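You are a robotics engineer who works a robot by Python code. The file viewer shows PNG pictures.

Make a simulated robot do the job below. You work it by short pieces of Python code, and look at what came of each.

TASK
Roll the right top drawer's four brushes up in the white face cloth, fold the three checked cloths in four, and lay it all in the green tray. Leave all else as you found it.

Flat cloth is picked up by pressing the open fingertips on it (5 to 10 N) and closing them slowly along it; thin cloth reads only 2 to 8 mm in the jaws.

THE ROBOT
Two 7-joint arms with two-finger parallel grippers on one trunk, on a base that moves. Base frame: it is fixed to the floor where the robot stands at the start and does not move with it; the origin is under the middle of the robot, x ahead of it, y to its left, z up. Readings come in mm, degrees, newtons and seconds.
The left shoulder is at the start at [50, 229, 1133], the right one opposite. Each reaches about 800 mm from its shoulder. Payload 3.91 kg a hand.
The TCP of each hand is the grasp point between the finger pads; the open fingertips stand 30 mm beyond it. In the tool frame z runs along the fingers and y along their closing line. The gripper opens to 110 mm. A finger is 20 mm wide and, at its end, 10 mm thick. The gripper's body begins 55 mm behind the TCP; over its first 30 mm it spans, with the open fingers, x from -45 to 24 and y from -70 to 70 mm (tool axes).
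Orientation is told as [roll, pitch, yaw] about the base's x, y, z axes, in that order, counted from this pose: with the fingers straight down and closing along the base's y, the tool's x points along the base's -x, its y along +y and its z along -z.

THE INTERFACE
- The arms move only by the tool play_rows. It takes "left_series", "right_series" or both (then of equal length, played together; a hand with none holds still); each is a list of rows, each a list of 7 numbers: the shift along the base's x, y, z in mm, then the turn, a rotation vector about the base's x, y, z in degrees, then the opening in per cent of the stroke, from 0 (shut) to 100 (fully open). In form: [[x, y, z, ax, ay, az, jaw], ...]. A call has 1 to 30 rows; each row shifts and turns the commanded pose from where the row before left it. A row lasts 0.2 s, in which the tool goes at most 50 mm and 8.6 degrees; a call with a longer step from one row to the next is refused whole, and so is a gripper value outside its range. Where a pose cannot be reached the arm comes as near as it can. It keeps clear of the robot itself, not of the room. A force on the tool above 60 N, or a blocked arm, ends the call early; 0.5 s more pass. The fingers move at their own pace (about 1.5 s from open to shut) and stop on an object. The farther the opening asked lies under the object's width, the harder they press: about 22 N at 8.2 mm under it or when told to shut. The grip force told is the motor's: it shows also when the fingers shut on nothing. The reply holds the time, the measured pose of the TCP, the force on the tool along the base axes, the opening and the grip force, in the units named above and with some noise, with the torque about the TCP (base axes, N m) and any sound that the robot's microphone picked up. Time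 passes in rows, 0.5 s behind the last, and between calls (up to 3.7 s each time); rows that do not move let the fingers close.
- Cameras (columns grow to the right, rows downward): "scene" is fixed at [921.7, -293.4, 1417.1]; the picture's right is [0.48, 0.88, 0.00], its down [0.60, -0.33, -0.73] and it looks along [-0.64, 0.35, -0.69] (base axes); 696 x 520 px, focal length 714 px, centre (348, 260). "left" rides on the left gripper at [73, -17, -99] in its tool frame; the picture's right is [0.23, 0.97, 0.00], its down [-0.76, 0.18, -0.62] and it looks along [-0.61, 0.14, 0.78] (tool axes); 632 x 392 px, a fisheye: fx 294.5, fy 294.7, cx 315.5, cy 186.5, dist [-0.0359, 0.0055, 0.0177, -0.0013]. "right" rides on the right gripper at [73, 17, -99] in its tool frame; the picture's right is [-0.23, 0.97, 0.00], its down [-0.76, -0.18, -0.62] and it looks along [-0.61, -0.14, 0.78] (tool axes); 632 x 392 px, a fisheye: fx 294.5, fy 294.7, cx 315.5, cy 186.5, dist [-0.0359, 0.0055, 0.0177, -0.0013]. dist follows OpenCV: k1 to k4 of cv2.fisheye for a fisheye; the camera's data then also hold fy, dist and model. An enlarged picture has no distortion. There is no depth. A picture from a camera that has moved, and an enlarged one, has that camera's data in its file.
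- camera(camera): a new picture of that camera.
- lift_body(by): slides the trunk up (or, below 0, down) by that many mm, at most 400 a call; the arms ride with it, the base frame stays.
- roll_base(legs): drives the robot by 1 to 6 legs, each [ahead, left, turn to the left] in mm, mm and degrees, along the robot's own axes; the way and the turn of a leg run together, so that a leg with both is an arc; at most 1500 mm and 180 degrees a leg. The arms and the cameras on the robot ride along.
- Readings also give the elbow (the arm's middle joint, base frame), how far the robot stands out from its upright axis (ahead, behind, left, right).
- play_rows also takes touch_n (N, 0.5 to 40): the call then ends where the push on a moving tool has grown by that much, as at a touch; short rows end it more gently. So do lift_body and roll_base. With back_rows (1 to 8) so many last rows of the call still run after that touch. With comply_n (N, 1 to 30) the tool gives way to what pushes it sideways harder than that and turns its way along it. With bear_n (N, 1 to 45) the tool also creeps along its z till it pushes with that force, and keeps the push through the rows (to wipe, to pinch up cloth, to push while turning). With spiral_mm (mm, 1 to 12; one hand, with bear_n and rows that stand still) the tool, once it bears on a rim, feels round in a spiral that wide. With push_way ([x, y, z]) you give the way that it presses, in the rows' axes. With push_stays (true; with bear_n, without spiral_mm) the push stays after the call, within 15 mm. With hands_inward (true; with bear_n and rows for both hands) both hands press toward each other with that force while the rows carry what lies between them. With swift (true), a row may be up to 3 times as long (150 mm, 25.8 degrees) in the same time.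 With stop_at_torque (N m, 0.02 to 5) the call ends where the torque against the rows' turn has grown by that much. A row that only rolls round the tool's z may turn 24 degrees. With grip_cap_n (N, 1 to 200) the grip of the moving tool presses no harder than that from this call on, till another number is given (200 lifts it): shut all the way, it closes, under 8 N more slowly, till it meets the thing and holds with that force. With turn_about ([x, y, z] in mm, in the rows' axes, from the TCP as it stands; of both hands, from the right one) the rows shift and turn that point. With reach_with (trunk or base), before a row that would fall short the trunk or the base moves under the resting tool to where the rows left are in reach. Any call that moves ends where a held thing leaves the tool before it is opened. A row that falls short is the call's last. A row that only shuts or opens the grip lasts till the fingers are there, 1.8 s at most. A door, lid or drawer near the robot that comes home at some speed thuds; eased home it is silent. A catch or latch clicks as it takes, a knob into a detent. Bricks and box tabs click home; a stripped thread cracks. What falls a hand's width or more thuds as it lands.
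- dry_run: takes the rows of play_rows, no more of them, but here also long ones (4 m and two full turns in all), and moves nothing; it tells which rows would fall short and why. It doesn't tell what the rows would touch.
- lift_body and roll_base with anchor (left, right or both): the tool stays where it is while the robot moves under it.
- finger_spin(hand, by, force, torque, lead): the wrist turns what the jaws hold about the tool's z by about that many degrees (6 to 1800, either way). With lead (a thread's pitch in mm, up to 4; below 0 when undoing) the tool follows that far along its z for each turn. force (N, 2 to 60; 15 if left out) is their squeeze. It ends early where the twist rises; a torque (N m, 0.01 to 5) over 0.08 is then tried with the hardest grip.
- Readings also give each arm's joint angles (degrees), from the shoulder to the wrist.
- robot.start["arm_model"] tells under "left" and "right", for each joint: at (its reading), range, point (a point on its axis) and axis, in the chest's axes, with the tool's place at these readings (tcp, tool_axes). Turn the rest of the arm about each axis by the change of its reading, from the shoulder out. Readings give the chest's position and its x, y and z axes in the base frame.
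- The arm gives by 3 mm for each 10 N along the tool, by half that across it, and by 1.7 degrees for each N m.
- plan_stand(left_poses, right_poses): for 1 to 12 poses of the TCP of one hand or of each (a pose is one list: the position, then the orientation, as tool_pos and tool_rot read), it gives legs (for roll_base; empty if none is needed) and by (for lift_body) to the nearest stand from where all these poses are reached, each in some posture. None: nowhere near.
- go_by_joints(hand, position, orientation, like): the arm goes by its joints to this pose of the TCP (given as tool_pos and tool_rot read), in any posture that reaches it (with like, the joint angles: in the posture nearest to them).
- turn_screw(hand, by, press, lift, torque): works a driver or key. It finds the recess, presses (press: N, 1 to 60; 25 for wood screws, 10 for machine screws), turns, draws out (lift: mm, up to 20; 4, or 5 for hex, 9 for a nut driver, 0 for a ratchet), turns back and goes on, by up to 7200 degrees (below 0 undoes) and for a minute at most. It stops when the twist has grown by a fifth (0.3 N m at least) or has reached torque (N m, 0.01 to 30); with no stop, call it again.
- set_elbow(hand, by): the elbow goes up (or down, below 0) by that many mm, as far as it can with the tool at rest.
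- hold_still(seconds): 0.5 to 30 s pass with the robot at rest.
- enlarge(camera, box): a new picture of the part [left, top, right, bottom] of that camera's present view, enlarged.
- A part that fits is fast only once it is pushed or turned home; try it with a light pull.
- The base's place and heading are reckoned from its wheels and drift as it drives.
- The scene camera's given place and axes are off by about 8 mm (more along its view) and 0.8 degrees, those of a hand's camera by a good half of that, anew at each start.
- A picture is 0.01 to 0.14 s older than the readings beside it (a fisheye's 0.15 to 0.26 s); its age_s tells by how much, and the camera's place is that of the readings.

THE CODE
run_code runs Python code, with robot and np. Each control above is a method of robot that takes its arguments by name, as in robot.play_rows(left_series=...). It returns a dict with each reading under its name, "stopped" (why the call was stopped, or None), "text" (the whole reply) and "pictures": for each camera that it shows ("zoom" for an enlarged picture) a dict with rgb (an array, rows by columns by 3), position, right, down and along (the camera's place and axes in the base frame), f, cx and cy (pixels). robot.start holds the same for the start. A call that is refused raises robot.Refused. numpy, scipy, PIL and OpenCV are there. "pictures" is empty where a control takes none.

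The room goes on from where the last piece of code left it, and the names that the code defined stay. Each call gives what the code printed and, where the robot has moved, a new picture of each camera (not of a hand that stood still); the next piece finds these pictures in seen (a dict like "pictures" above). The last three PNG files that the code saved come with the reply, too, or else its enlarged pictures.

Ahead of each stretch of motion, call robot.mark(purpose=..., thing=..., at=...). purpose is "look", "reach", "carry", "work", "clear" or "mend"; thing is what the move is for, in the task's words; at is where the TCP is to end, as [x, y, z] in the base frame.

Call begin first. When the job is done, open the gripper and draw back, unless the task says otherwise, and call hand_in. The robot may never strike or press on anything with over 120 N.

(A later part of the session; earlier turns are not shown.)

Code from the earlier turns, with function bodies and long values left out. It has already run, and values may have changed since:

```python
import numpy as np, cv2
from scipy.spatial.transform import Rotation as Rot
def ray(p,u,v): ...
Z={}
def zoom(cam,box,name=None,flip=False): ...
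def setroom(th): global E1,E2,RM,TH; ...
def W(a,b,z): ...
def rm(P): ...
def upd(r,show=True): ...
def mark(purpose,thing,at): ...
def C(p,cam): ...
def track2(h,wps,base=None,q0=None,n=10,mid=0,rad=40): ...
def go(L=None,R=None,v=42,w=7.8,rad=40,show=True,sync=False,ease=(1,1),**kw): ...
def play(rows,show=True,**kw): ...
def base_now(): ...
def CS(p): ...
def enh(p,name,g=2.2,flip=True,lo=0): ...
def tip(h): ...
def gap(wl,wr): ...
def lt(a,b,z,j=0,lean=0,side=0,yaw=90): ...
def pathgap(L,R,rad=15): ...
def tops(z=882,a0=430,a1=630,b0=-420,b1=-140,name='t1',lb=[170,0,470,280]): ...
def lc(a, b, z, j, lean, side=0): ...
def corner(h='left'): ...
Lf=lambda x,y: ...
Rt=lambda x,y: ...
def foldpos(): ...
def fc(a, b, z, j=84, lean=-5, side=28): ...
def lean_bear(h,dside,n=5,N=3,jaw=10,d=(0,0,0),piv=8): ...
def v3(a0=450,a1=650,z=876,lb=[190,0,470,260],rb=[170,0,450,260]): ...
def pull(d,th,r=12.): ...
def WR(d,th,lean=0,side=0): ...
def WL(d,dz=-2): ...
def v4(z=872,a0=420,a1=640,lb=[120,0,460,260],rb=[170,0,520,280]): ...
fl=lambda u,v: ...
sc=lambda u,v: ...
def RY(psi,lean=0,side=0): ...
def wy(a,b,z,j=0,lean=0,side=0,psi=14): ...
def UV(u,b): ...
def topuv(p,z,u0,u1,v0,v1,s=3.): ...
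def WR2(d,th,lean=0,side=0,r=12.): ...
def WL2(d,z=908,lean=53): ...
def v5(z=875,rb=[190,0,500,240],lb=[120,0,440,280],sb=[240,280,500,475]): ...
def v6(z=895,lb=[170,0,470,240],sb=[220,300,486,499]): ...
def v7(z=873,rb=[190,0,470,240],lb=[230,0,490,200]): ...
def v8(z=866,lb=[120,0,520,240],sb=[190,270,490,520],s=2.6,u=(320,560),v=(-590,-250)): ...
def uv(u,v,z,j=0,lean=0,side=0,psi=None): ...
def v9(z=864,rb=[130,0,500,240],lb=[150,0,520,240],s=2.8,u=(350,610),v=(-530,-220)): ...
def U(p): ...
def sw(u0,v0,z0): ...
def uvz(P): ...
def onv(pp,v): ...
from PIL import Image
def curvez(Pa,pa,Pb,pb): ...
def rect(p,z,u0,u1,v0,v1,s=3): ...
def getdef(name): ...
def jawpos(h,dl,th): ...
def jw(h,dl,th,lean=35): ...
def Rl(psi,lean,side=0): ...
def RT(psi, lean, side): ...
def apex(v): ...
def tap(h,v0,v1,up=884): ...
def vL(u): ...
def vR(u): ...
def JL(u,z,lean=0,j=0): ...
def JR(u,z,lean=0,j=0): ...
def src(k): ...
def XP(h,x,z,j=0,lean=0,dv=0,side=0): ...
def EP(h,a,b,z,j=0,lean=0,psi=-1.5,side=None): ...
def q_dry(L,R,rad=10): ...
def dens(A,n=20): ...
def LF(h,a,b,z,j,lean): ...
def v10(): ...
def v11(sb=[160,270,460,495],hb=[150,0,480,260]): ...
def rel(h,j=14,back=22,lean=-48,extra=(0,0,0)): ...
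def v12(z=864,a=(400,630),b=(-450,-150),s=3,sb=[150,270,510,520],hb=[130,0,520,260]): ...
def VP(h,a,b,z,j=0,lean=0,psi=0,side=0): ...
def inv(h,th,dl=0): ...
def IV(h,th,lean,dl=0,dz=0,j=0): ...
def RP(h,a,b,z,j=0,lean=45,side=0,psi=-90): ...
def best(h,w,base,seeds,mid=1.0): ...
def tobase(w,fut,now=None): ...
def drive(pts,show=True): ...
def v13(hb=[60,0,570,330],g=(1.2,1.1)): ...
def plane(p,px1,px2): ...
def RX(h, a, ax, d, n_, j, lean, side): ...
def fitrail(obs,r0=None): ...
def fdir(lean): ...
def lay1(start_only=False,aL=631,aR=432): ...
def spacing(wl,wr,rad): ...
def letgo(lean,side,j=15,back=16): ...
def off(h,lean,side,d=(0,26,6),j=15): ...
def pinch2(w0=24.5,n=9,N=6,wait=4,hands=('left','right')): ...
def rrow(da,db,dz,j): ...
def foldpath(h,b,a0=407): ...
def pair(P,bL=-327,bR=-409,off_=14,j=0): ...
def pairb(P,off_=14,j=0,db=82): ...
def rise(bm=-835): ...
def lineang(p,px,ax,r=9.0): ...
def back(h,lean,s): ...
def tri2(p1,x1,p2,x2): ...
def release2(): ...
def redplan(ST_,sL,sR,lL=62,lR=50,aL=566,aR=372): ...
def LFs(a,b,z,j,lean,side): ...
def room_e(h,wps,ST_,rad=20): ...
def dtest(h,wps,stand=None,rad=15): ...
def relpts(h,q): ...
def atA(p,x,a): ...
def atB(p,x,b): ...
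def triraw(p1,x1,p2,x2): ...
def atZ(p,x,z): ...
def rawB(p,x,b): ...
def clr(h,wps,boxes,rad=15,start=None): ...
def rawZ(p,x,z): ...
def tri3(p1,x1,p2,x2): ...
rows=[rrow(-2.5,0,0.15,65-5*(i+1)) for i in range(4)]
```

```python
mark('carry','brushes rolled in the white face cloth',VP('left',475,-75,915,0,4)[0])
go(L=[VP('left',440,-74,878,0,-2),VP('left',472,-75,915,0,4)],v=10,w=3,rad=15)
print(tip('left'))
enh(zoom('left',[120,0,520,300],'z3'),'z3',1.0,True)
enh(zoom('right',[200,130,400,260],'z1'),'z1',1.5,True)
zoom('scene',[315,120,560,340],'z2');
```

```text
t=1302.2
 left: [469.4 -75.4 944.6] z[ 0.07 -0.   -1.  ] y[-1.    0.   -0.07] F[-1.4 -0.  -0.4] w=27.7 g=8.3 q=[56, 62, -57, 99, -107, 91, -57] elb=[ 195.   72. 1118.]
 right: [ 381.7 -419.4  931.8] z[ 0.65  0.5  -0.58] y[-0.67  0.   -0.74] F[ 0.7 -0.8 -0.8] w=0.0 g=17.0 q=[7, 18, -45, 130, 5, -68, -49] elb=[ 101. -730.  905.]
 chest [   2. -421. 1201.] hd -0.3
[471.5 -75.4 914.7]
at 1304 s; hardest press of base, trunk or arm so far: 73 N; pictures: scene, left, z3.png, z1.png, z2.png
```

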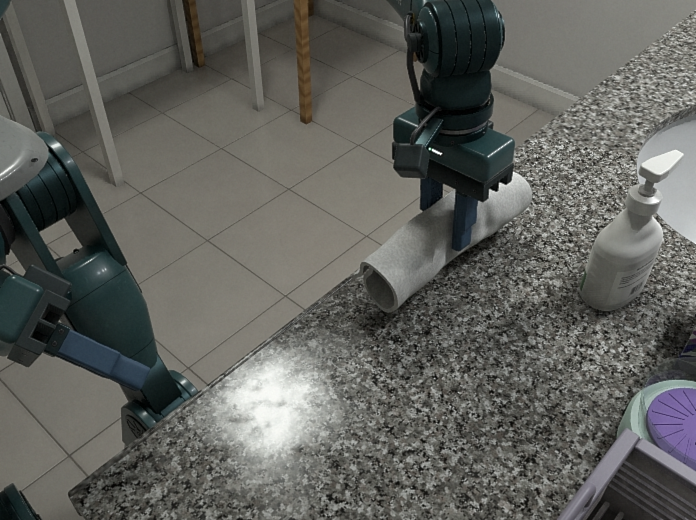

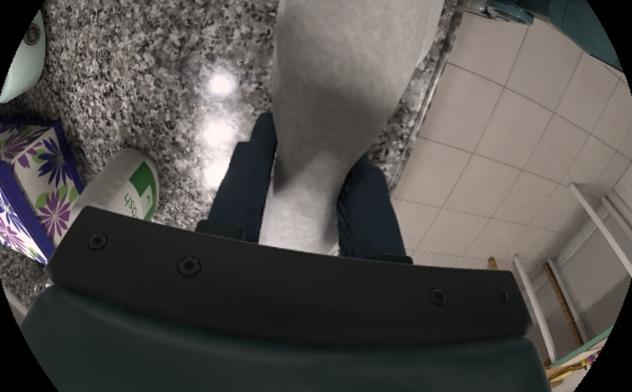

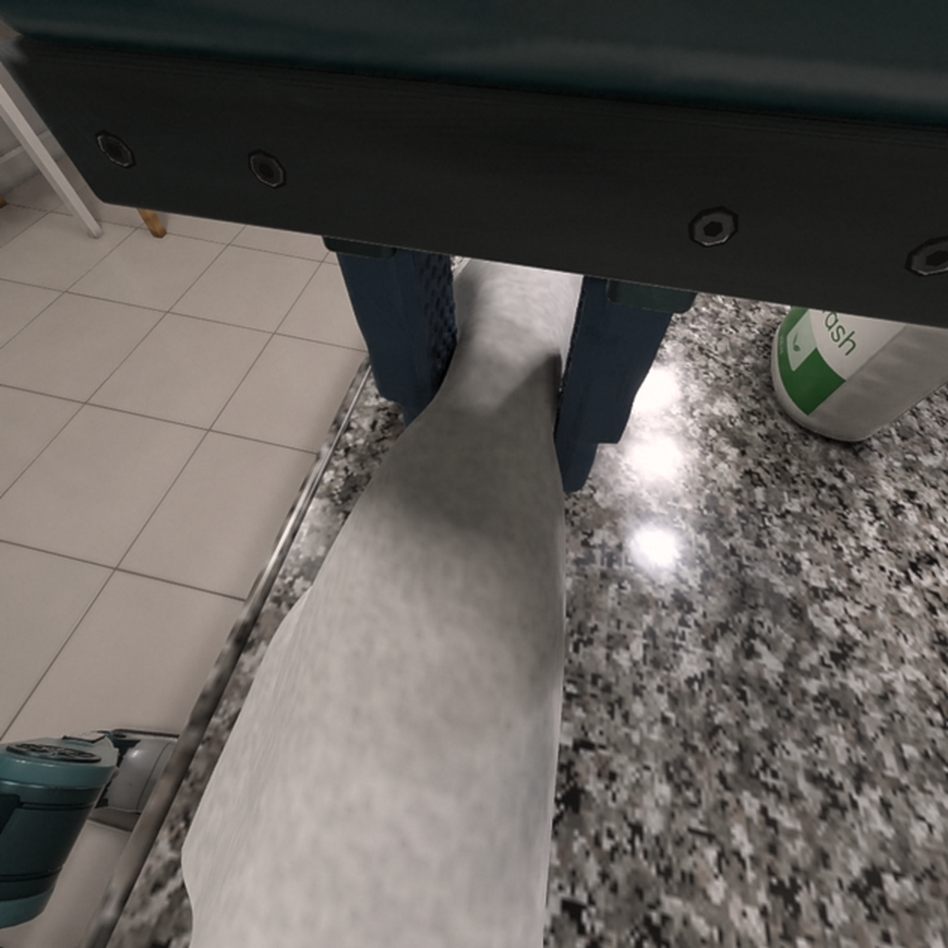

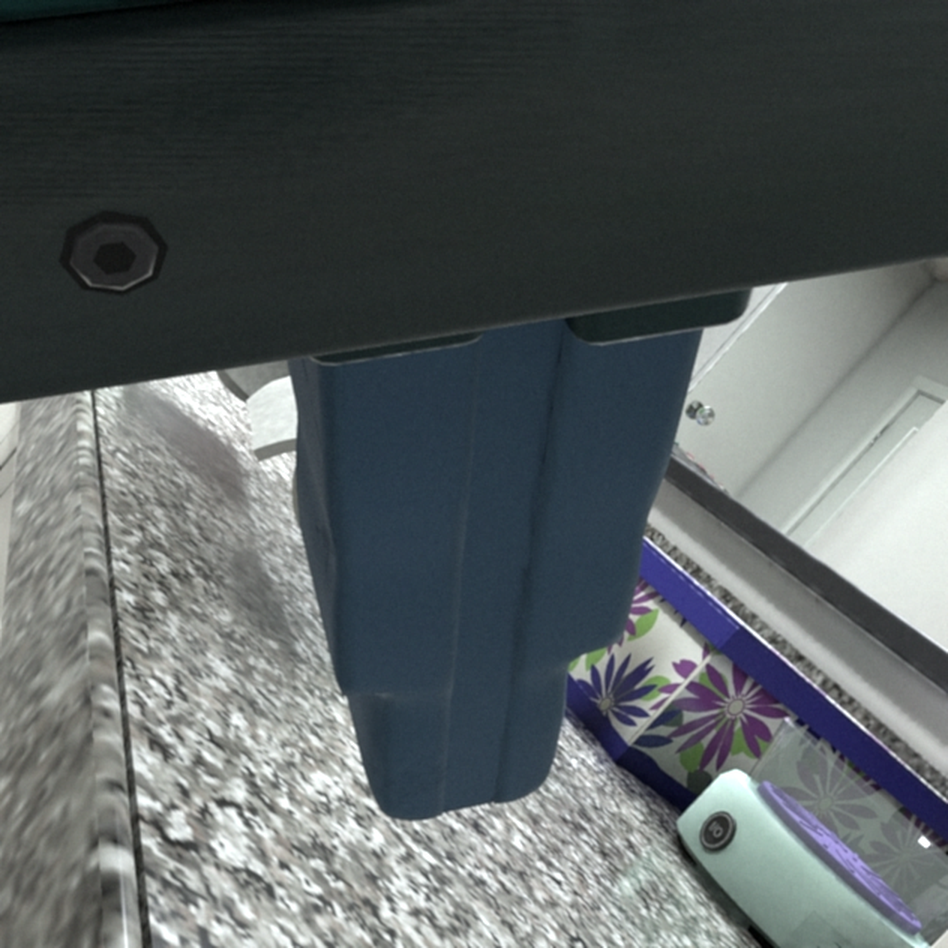

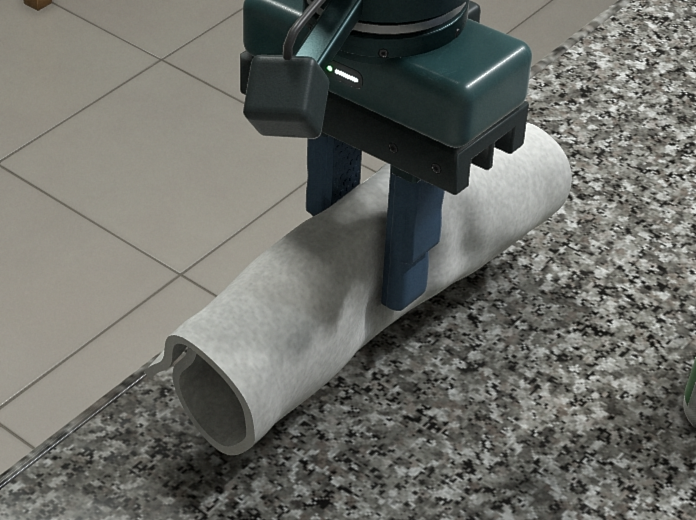

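```python
ps=C(Z['z2'],'scene')
def sB(p,x,b):
    c,d=ray(p,*x); c=rm(c); d=RM.T@d; return (c+d*(b-c[1])/d[1]).round()
print('right end',[sB(ps,x,-205) for x in [(235,455),(253,430),(175,335),(172,375),(150,372),(210,365)]])
print('left end',[sB(ps,x,20) for x in [(570,190),(565,155),(535,126)]])
print('finger tip',sB(ps,(400,310),-98))
zoom('scene',[350,240,430,320],'z1')
r=upd(robot.hold_still(seconds=0.5))
```

```text
right end [array([ 500., -205.,  898.]), array([ 509., -205.,  919.]), array([ 466., -205.,  944.]), array([ 465., -205.,  920.]), array([ 453., -205.,  914.]), array([ 485., -205.,  940.])]
left end [array([517.,  20., 913.]), array([510.,  20., 930.]), array([492.,  20., 938.])]
finger tip [505. -98. 909.]
t=1304.0
 left: [469.3 -75.2 944.3] z[ 0.07 -0.   -1.  ] y[-1.    0.   -0.07] F[-1.5 -0.  -0.4] w=27.7 g=8.3 q=[56, 62, -57, 99, -107, 91, -57] elb=[ 195.   72. 1118.]
 right: [ 381.8 -419.4  931.8] z[ 0.65  0.5  -0.58] y[-0.67  0.   -0.74] F[ 0.7 -0.8 -0.6] w=0.0 g=17.3 q=[7, 18, -45, 130, 5, -68, -49] elb=[ 101. -730.  905.]
 chest [   2. -421. 1201.] hd -0.3
at 1304 s; hardest press of base, trunk or arm so far: 73 N; pictures: scene, z1.png
```

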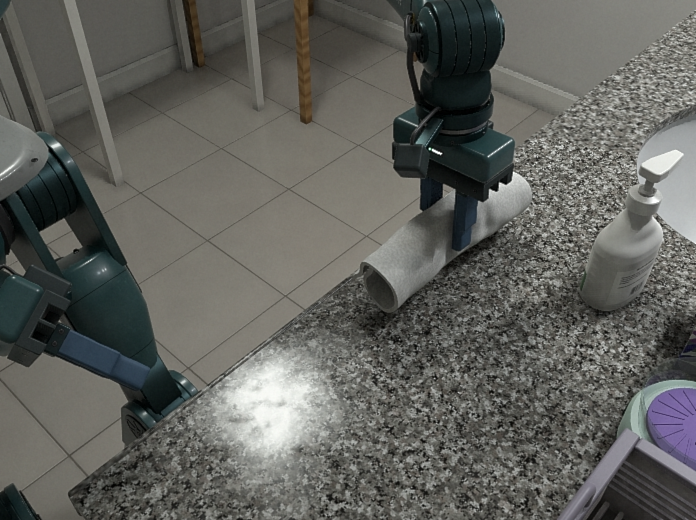

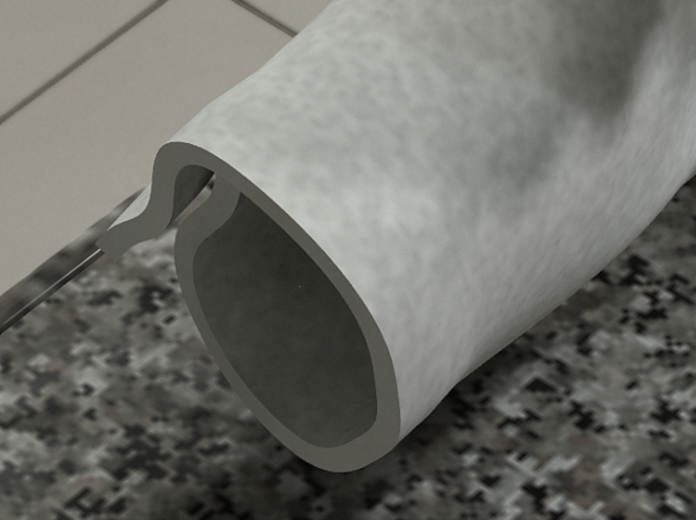

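```python
STT=(56,-470,-70)
carry=VP('left',478,-45,1125,0,24,0,0)
Lw=[VP('left',474,-70,1000,0,12),carry]
def toroom(w,fut):
    now=base_now(); Rz=Rot.from_euler('z',fut[2]-now[2],degrees=True).as_matrix()
    return (Rz@(np.array(w[0])-np.array([now[0],now[1],0]))+np.array([fut[0],fut[1],0]),RM@Rz@RM.T@w[1],w[2])
cr=toroom(carry,STT); print(cr[0].round())
landR=[RP('left',611,-880,1115,28,26),RP('left',611,-928,1090,28,26),RP('left',611,-928,1036,28,26),RP('left',611,-888,1021,28,26),RP('left',611,-875,1022,54,18),RP('left',611,-870,1110,60,18)]
print(dtest('left',Lw+[tobase(w,STT) for w in landR],None,20))
TB2={'frontwall':[(475,928),(-807,-799),(1000,1062)],'backwall':[(475,928),(-976,-966),(1000,1062)],'wall':[(-500,1000),(-1100,-976),(0,2500)],'floor':[(465,928),(-978,-799),(985,1006)],'near':[(474,484),(-978,-799),(985,1062)],'chrome':[(-200,452),(-990,-895),(1095,1145)]}
clr('left',landR,TB2,start=(W(*cr[0]),cr[1],25))
Q,E=track2('left',Lw+[tobase(w,STT) for w in landR],rad=20)
for i in range(0,len(Q),10): print(Q[i].round(),E[i].round(1))
```

```text
[ 570. -775. 1152.]
(17, 'every row is in reach', [79, 54, -49, 78, -104, 101, -92], 14)
{'frontwall': (12, 395), 'backwall': (13, 275), 'wall': (23, 275), 'floor': (3, 465), 'near': (68, 400), 'chrome': (61, 295)}
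[  56.   62.  -57.   99. -107.   91.  -57.] 0.0
[  61.   67.  -52.  107. -104.   94.  -55.] 0.1
[  71.   70.  -44.  108. -101.   99.  -58.] 0.1
[  75.   57.  -47.   83. -103.   93.  -91.] 0.0
[  76.   50.  -49.   74. -107.   89.  -93.] 0.0
[  70.   52.  -50.   76. -107.   84.  -93.] 0.0
[  65.   58.  -49.   84. -105.   81.  -91.] 0.0
[  69.   56.  -51.   80. -105.   91.  -92.] 0.0
[  79.   54.  -49.   78. -104.  101.  -92.] 0.1
at 1304 s; hardest press of base, trunk or arm so far: 73 N; pictures: scene
```

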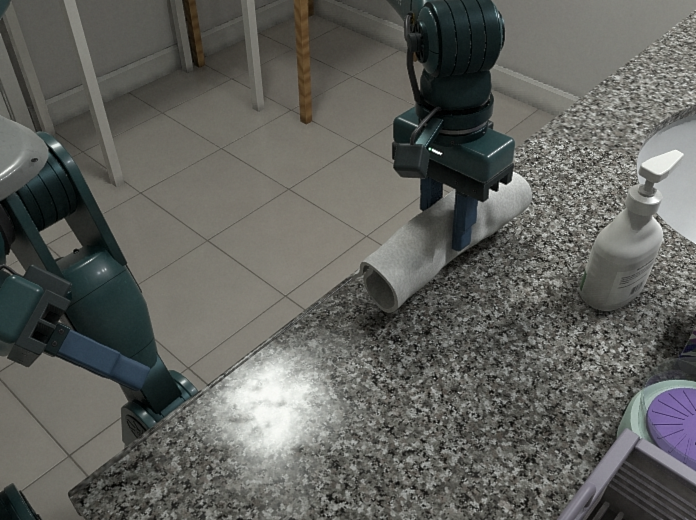

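```python
mark('carry','brushes rolled in the white face cloth',carry[0])
go(L=Lw,v=24,w=4,rad=50)
print(tip('left'))
zoom('scene',[380,0,640,200],'z2'); enh(zoom('left',[120,0,520,300],'z3'),'z3',1.0,True)
```

```text
t=1306.7
 left: [ 465.6  -45.1 1152.9] z[ 0.41 -0.   -0.91] y[-0.91  0.   -0.41] F[-1.5 -0.1 -0.3] w=27.7 g=8.8 q=[71, 71, -43, 109, -100, 99, -58] elb=[ 167.   96. 1178.]
 right: [ 381.7 -419.4  931.8] z[ 0.65  0.5  -0.58] y[-0.67  0.   -0.74] F[ 0.6 -0.8 -0.9] w=0.0 g=17.1 q=[7, 18, -45, 130, 5, -68, -49] elb=[ 101. -730.  905.]
 chest [   2. -421. 1201.] hd -0.3
[ 477.9  -45.2 1125.5]
at 1307 s; hardest press of base, trunk or arm so far: 73 N; pictures: scene, left, z2.png, z3.png
```

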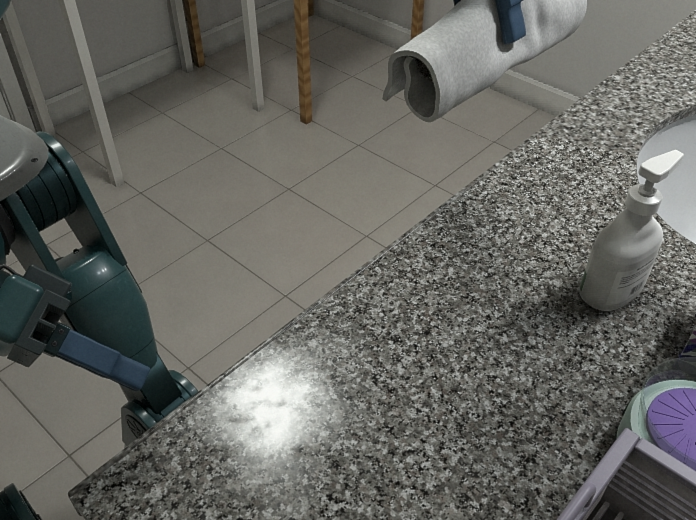

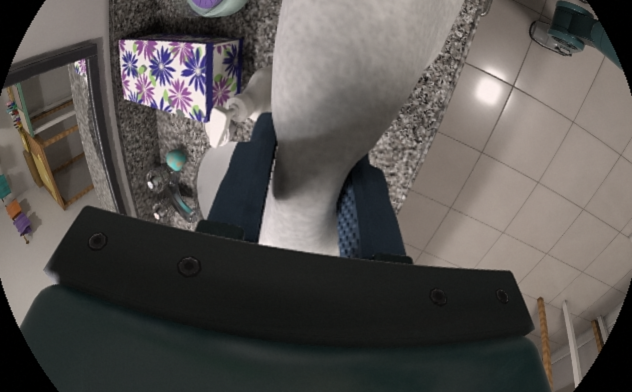

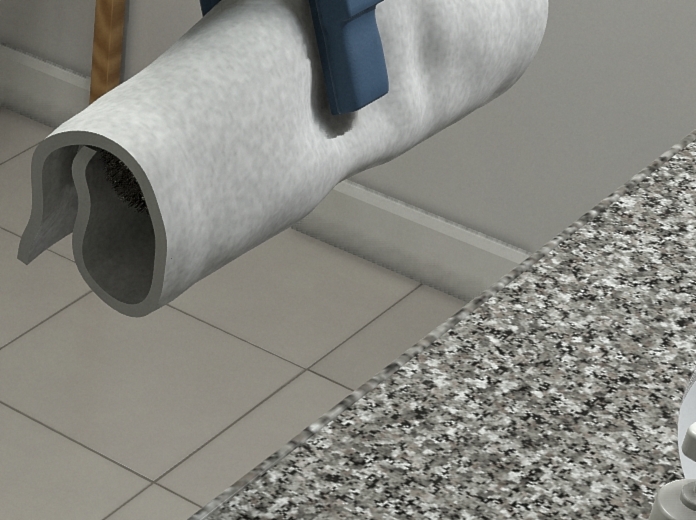

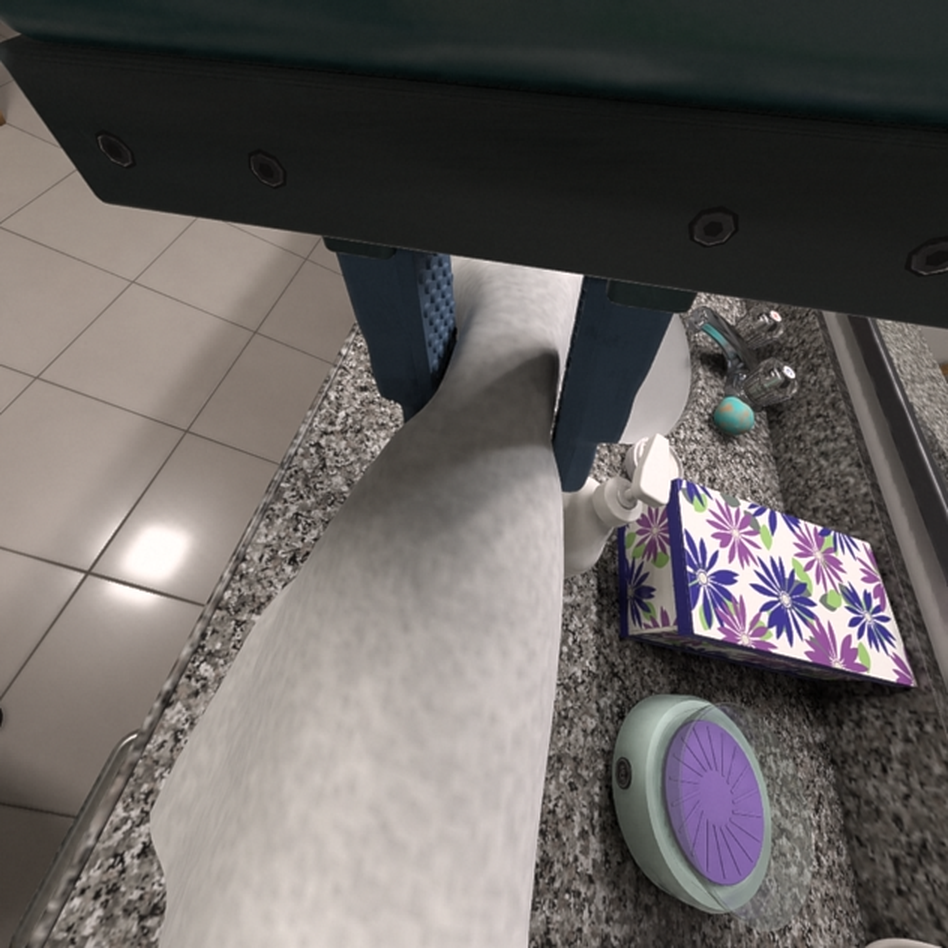

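```python
zoom('scene',[372,38,462,128],'z2')
mark('carry','brushes rolled in the white face cloth',cr[0])
r=drive([STT])
print(tip('left'),tip('right'))
p=robot.camera(camera='left')['pictures']['left']; Tl6=p; pl6=C(p,'left'); print(rm(pl6['position']).round())
ims=[rect(pl6,(0,0,z),(0,1,0),(1,0,0),-1000,-760,440,960,1.8,None,20) for z in (1008,1058)]
Image.fromarray(np.clip(np.hstack(ims)*1.8,0,255).astype(np.uint8)).save('t1.png')
```

```text
t=1322.8
 left: [ 569.7 -773.9 1152.4] z[ 0.14 -0.39 -0.91] y[-0.32  0.86 -0.41] F[-0.5  1.2 -0.1] w=27.5 g=10.2 q=[71, 71, -43, 109, -100, 99, -58] elb=[ 598. -445. 1178.]
 right: [ 189.4 -825.7  931.7] z[ 0.69 -0.43 -0.58] y[-0.23  0.63 -0.74] F[-0.1 -0.9 -0.9] w=0.0 g=17.0 q=[7, 18, -45, 130, 5, -68, -49] elb=[-199. -670.  905.]
 chest [  56. -470. 1201.] hd -69.9
[ 573.9 -785.4 1125. ] [ 210.1 -838.7  914.3]
[ 496. -771. 1242.]
at 1323 s; hardest press of base, trunk or arm so far: 73 N; pictures: scene, right, left, z2.png, t1.png
```

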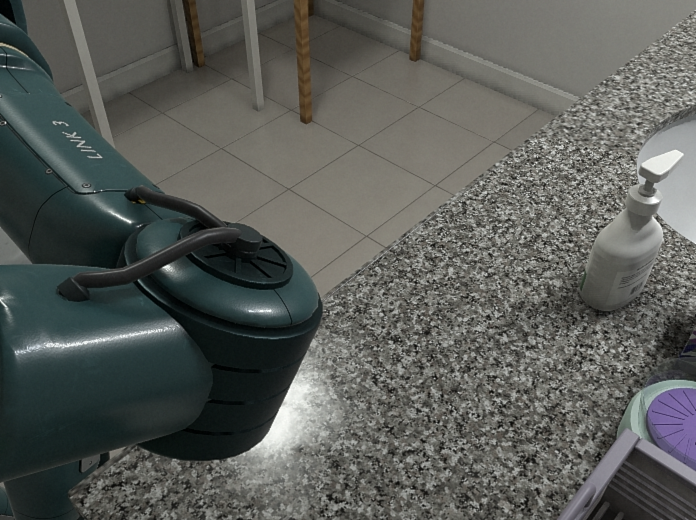

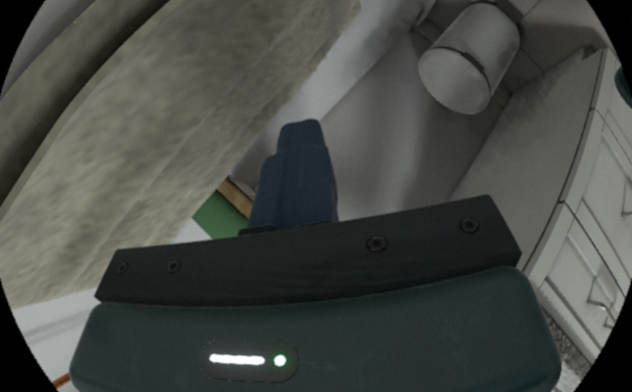

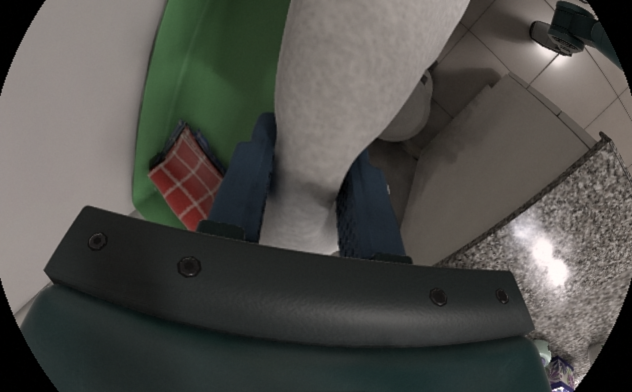

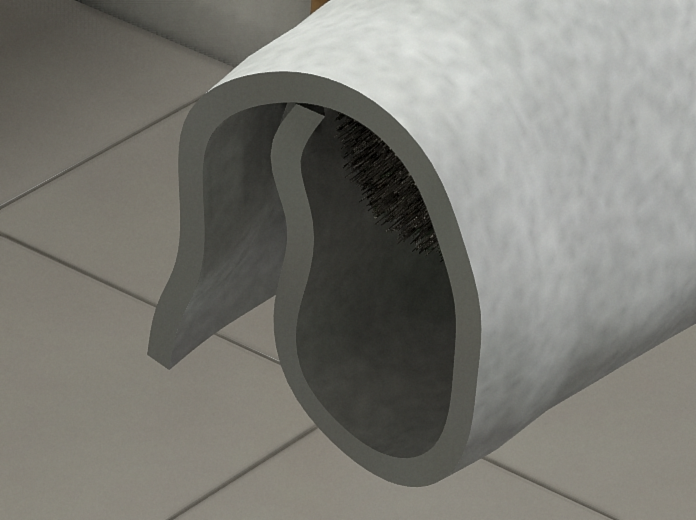

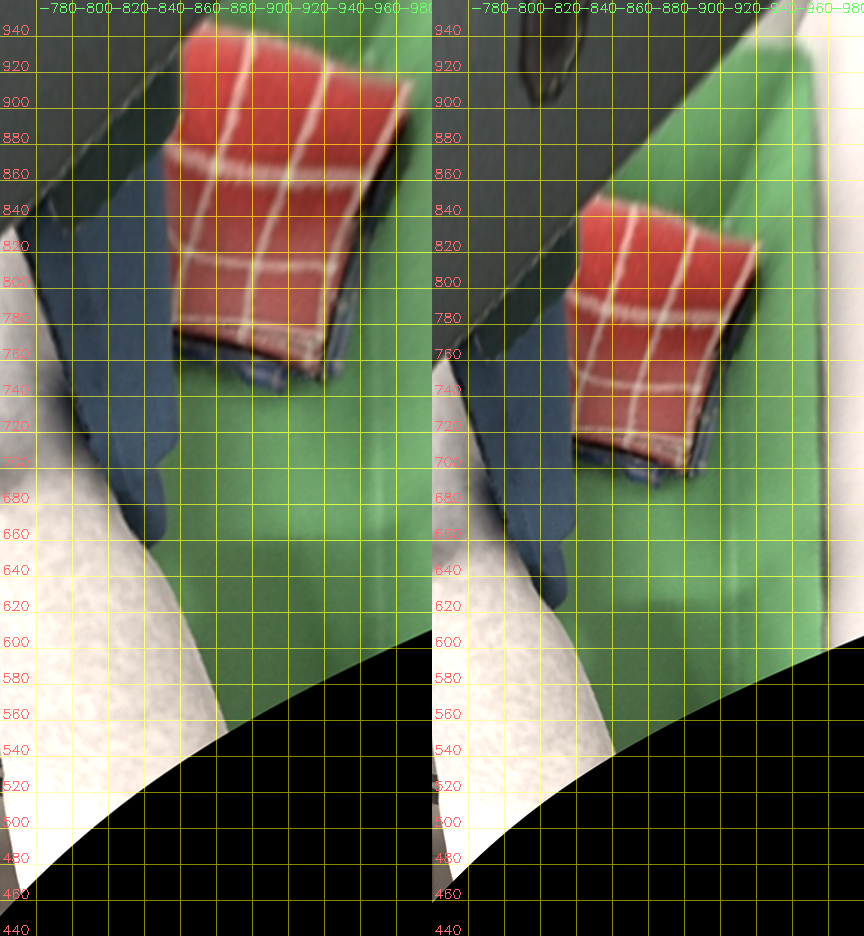

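```python
Lw=[RP('left',606,-850,1112,0,18,0,-86),RP('left',611,-872,1088,0,10)]
chk=Lw+[RP('left',611,-872,1040,0,2),RP('left',611,-872,1010,0,0),RP('left',611,-898,1010,80,0),RP('left',611,-896,1050,84,4),RP('left',611,-885,1110,84,16)]
print(dtest('left',chk)); clr('left',chk,TB2)
mark('carry','brushes rolled in the white face cloth',RP('left',611,-872,1010,0,0)[0])
go(L=Lw,v=18,w=4,rad=30)
print(tip('left'))
p=robot.camera(camera='left')['pictures']['left']; pl7=C(p,'left'); print(rm(pl7['position']).round())
ims=[rect(pl7,(0,0,z),(0,1,0),(1,0,0),-1000,-760,440,800,1.8,None,20) for z in (1008,1058,1100)]
Image.fromarray(np.clip(np.hstack(ims)*1.3,0,255).astype(np.uint8)).save('t1.png')
```

```text
(15, 'every row is in reach', [81, 49, -51, 72, -106, 103, -94], 8)
{'frontwall': (29, 640), 'backwall': (14, 525), 'wall': (23, 515), 'floor': (4, 435), 'near': (69, 440), 'chrome': (61, 310)}
t=1326.0
 left: [ 611.2 -865.5 1117.8] z[ 0.   -0.17 -0.99] y[-0.    0.99 -0.17] F[-0.6  1.1 -0.3] w=27.5 g=11.1 q=[81, 49, -52, 71, -107, 106, -94] elb=[ 572. -563. 1178.]
 right: [ 189.7 -825.3  931.8] z[ 0.69 -0.43 -0.58] y[-0.23  0.63 -0.74] F[-0.  -0.9 -0.9] w=0.0 g=17.5 q=[7, 18, -45, 130, 5, -68, -49] elb=[-199. -670.  905.]
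 chest [  56. -469. 1201.] hd -69.9
[ 611.2 -870.7 1088.2]
[ 543. -861. 1211.]
at 1326 s; hardest press of base, trunk or arm so far: 73 N; pictures: scene, left, t1.png
```

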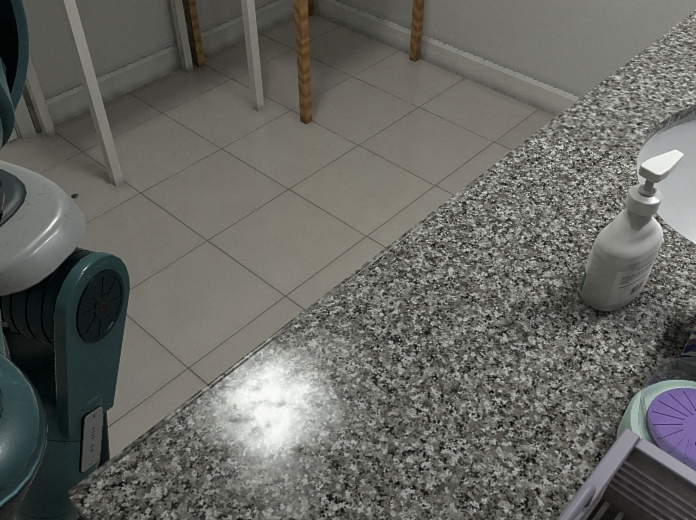

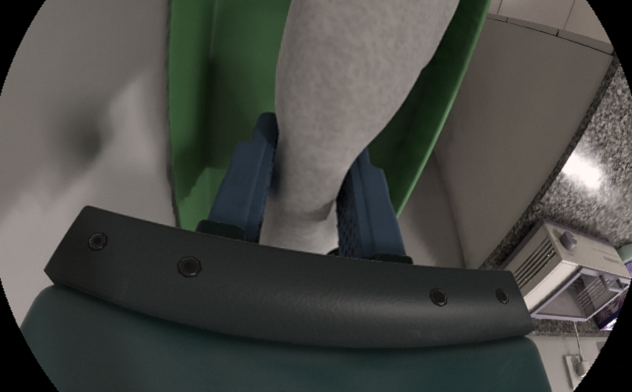

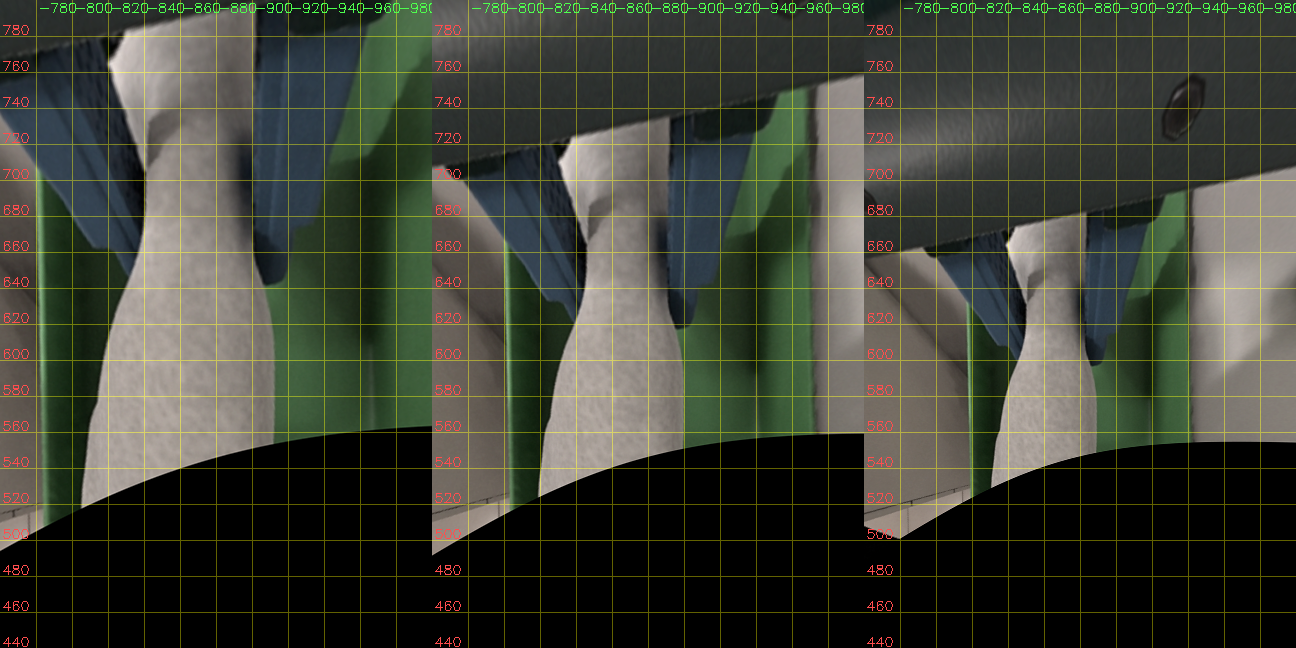

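```python
a=zoom('left',[170,0,560,40],'z3'); enh(a,'z3',1.3,True); pz=C(a,'left')
ims=[rect(pz,(0,0,z),(0,1,0),(1,0,0),-1000,-760,440,700,1.8,None,20) for z in (1008,1058,1100)]
Image.fromarray(np.clip(np.hstack(ims)*1.3,0,255).astype(np.uint8)).save('t1.png')
```

```text
at 1327 s; hardest press of base, trunk or arm so far: 73 N; pictures: z3.png, t1.png
```

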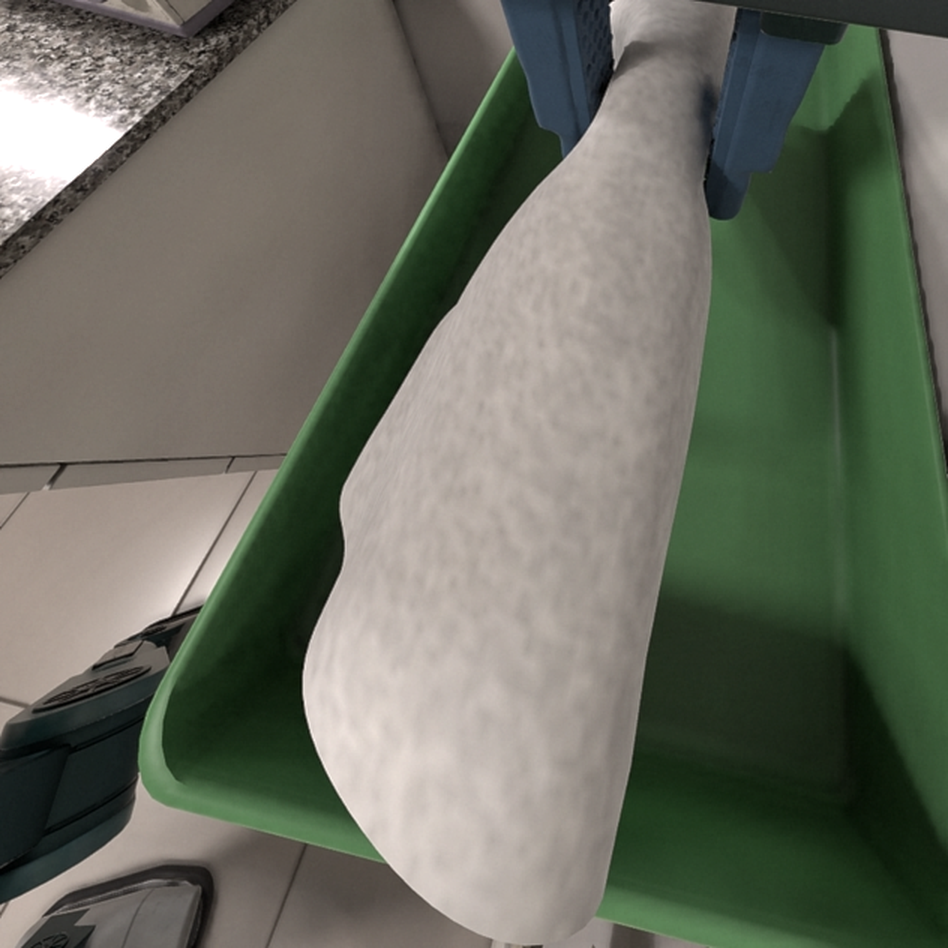

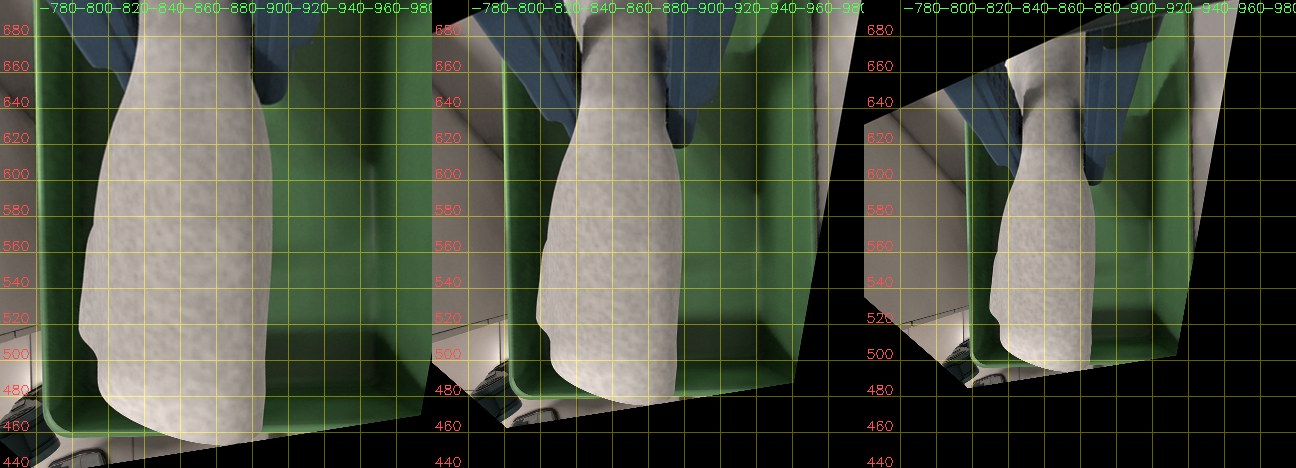

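```python
go(L=[RP('left',612,-880,1042,0,2)],v=14,w=3,rad=5,show=False)
r=play({'left_series':[rrow(0,0,-3,0)]*10},touch_n=2.5)
print(tip('left'))
a=zoom('left',[150,20,560,60],'z3'); enh(a,'z3',1.4,True)
```

```text
t=1330.9 STOP: stopped in row 10 (left hand): the force on the tool changed by as much as was asked; the commanded pose now lies on the row's line, as far along as the tool got
 left: [ 612.2 -879.9 1047.8] z[-0.   -0.04 -1.  ] y[ 0.01  1.   -0.04] F[-0.5  1.2  0.7] w=27.5 g=10.5 q=[78, 44, -58, 62, -109, 104, -97] elb=[ 558. -587. 1161.]
 right: [ 189.6 -825.   932.1] z[ 0.69 -0.43 -0.58] y[-0.23  0.63 -0.74] F[-0.1 -0.9 -1.1] w=0.0 g=17.3 q=[7, 18, -45, 130, 5, -68, -49] elb=[-199. -670.  905.]
 chest [  56. -469. 1201.] hd -69.9
[ 612.2 -881.  1017.8]
at 1331 s; hardest press of base, trunk or arm so far: 73 N; pictures: scene, left, z3.png
```

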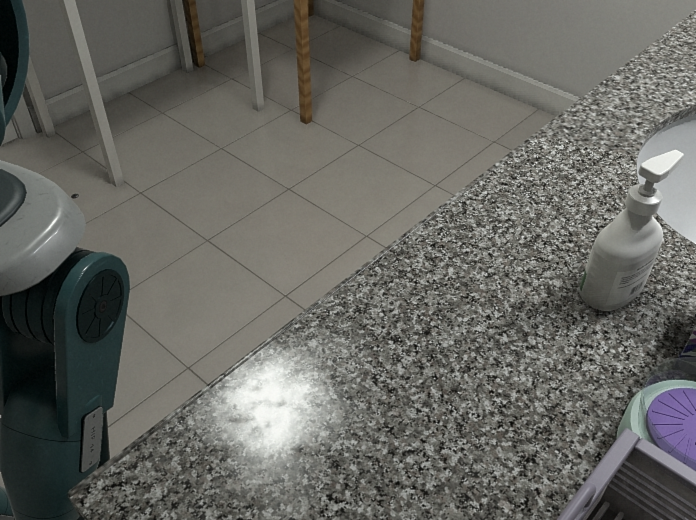

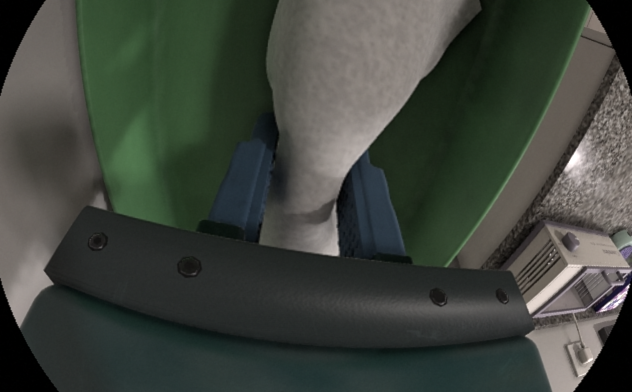

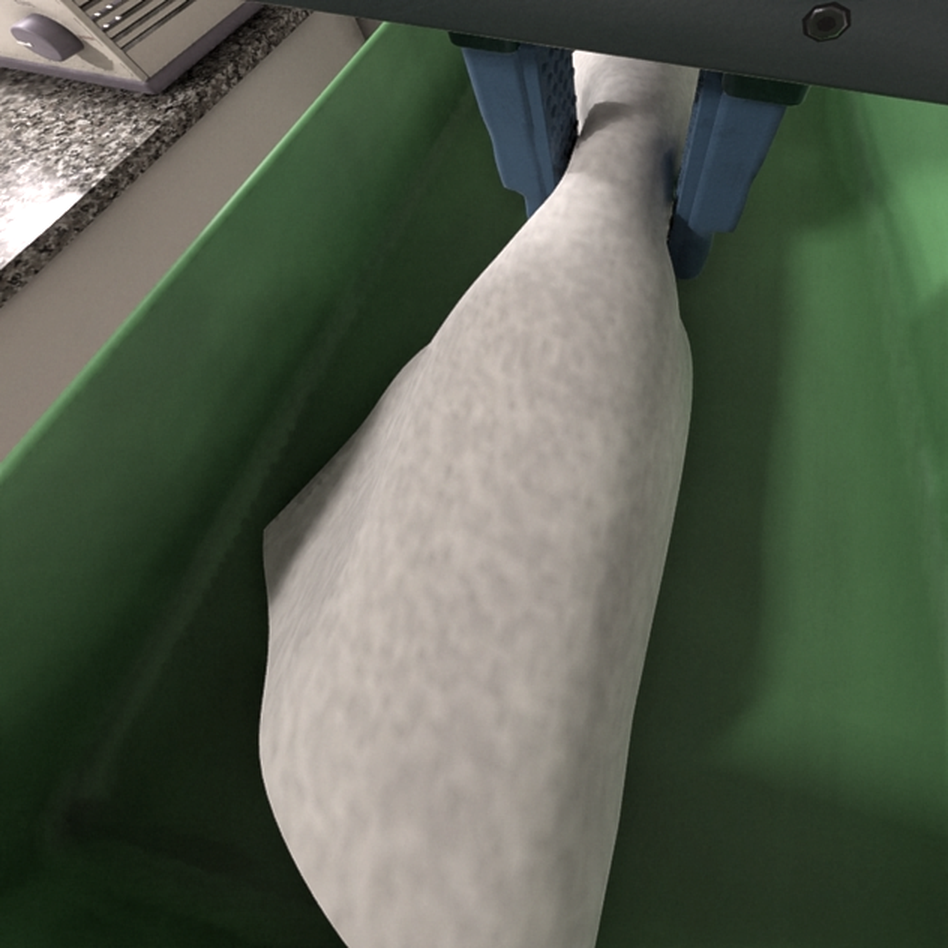

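```python
mark('clear','brushes rolled in the white face cloth',RP('left',612,-895,1110,0,16)[0])
rows=[rrow(0,-1.5,-1,31),rrow(0,-2,-2,35),rrow(0,-2,-2,39),rrow(0,-2,-2,43),rrow(0,-2,-1.5,47),rrow(0,-2,-0.5,51)]
r=play({'left_series':rows},touch_n=4)
print(tip('left'))
a=zoom('left',[130,20,580,60],'z3'); enh(a,'z3',1.4,True)
```

```text
t=1332.5
 left: [ 611.6 -890.9 1038.7] z[-0.   -0.03 -1.  ] y[ 0.01  1.   -0.03] F[0.1 1.5 1.7] w=51.3 g=0.5 q=[78, 41, -58, 58, -110, 103, -99] elb=[ 551. -599. 1160.]
 right: [ 189.6 -825.   932.2] z[ 0.69 -0.43 -0.58] y[-0.23  0.63 -0.74] F[-0.2 -1.  -1.1] w=0.0 g=17.1 q=[7, 18, -45, 130, 5, -68, -49] elb=[-199. -670.  905.]
 chest [  56. -469. 1201.] hd -69.9
[ 611.6 -891.9 1008.7]
at 1333 s; hardest press of base, trunk or arm so far: 73 N; pictures: scene, left, z3.png
```

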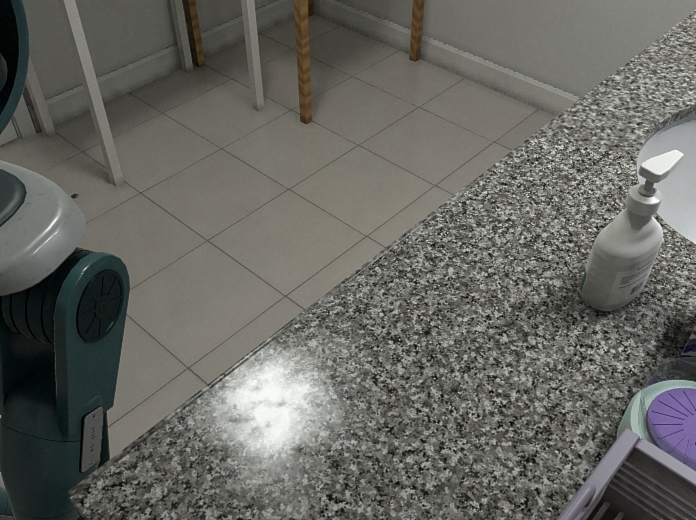

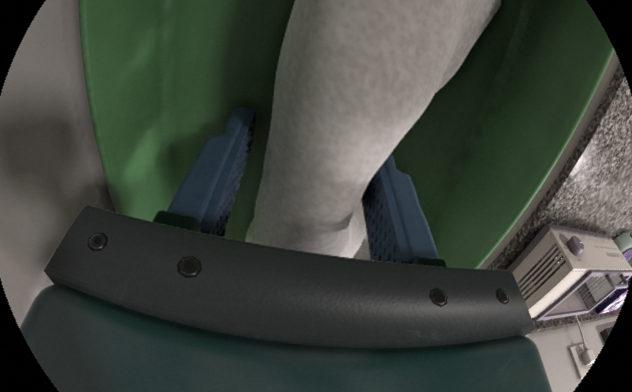

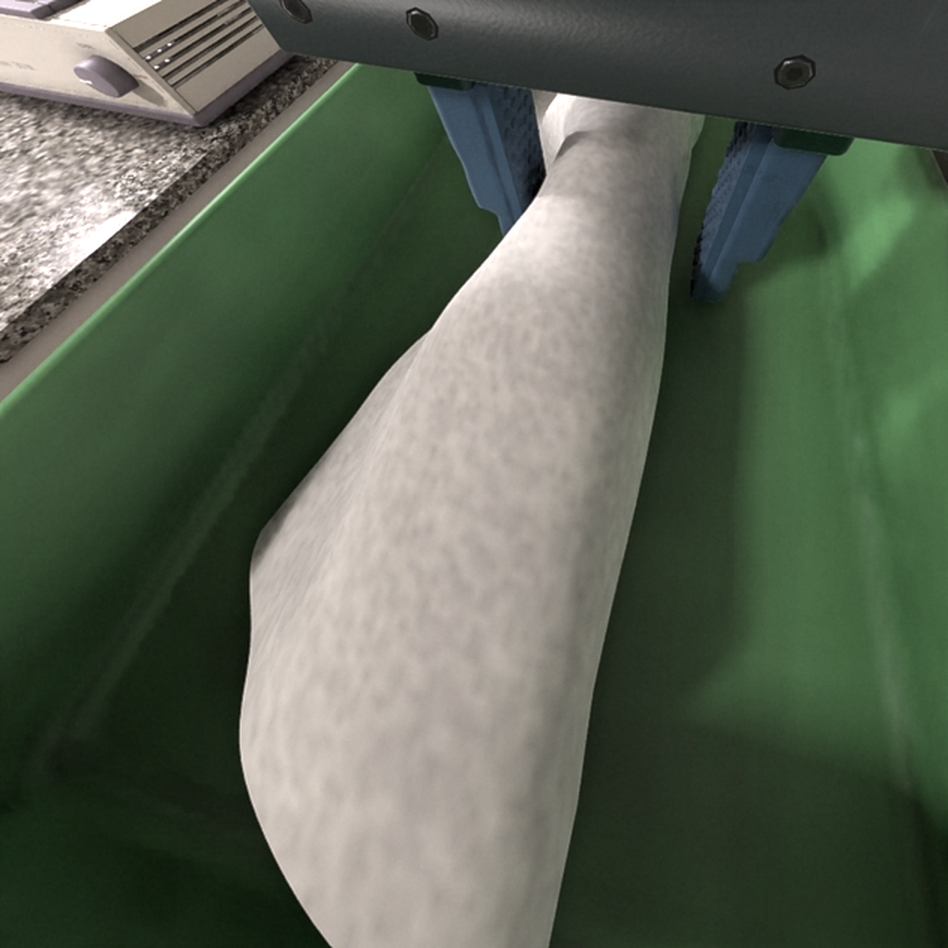

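```python
pz=C(Z['z3'],'left'); print(rm(pz['position']).round())
ims=[rect(pz,(0,0,z),(0,1,0),(1,0,0),-980,-790,470,720,2.2,None,20) for z in (1008,1025,1045)]
Image.fromarray(np.clip(np.hstack(ims)*1.4,0,255).astype(np.uint8)).save('t1.png')
a=zoom('left',[230,150,410,270],'z1'); enh(a,'z1',1.5,True)
```

```text
[ 544. -899. 1132.]
at 1334 s; hardest press of base, trunk or arm so far: 73 N; pictures: t1.png, z1.png
```

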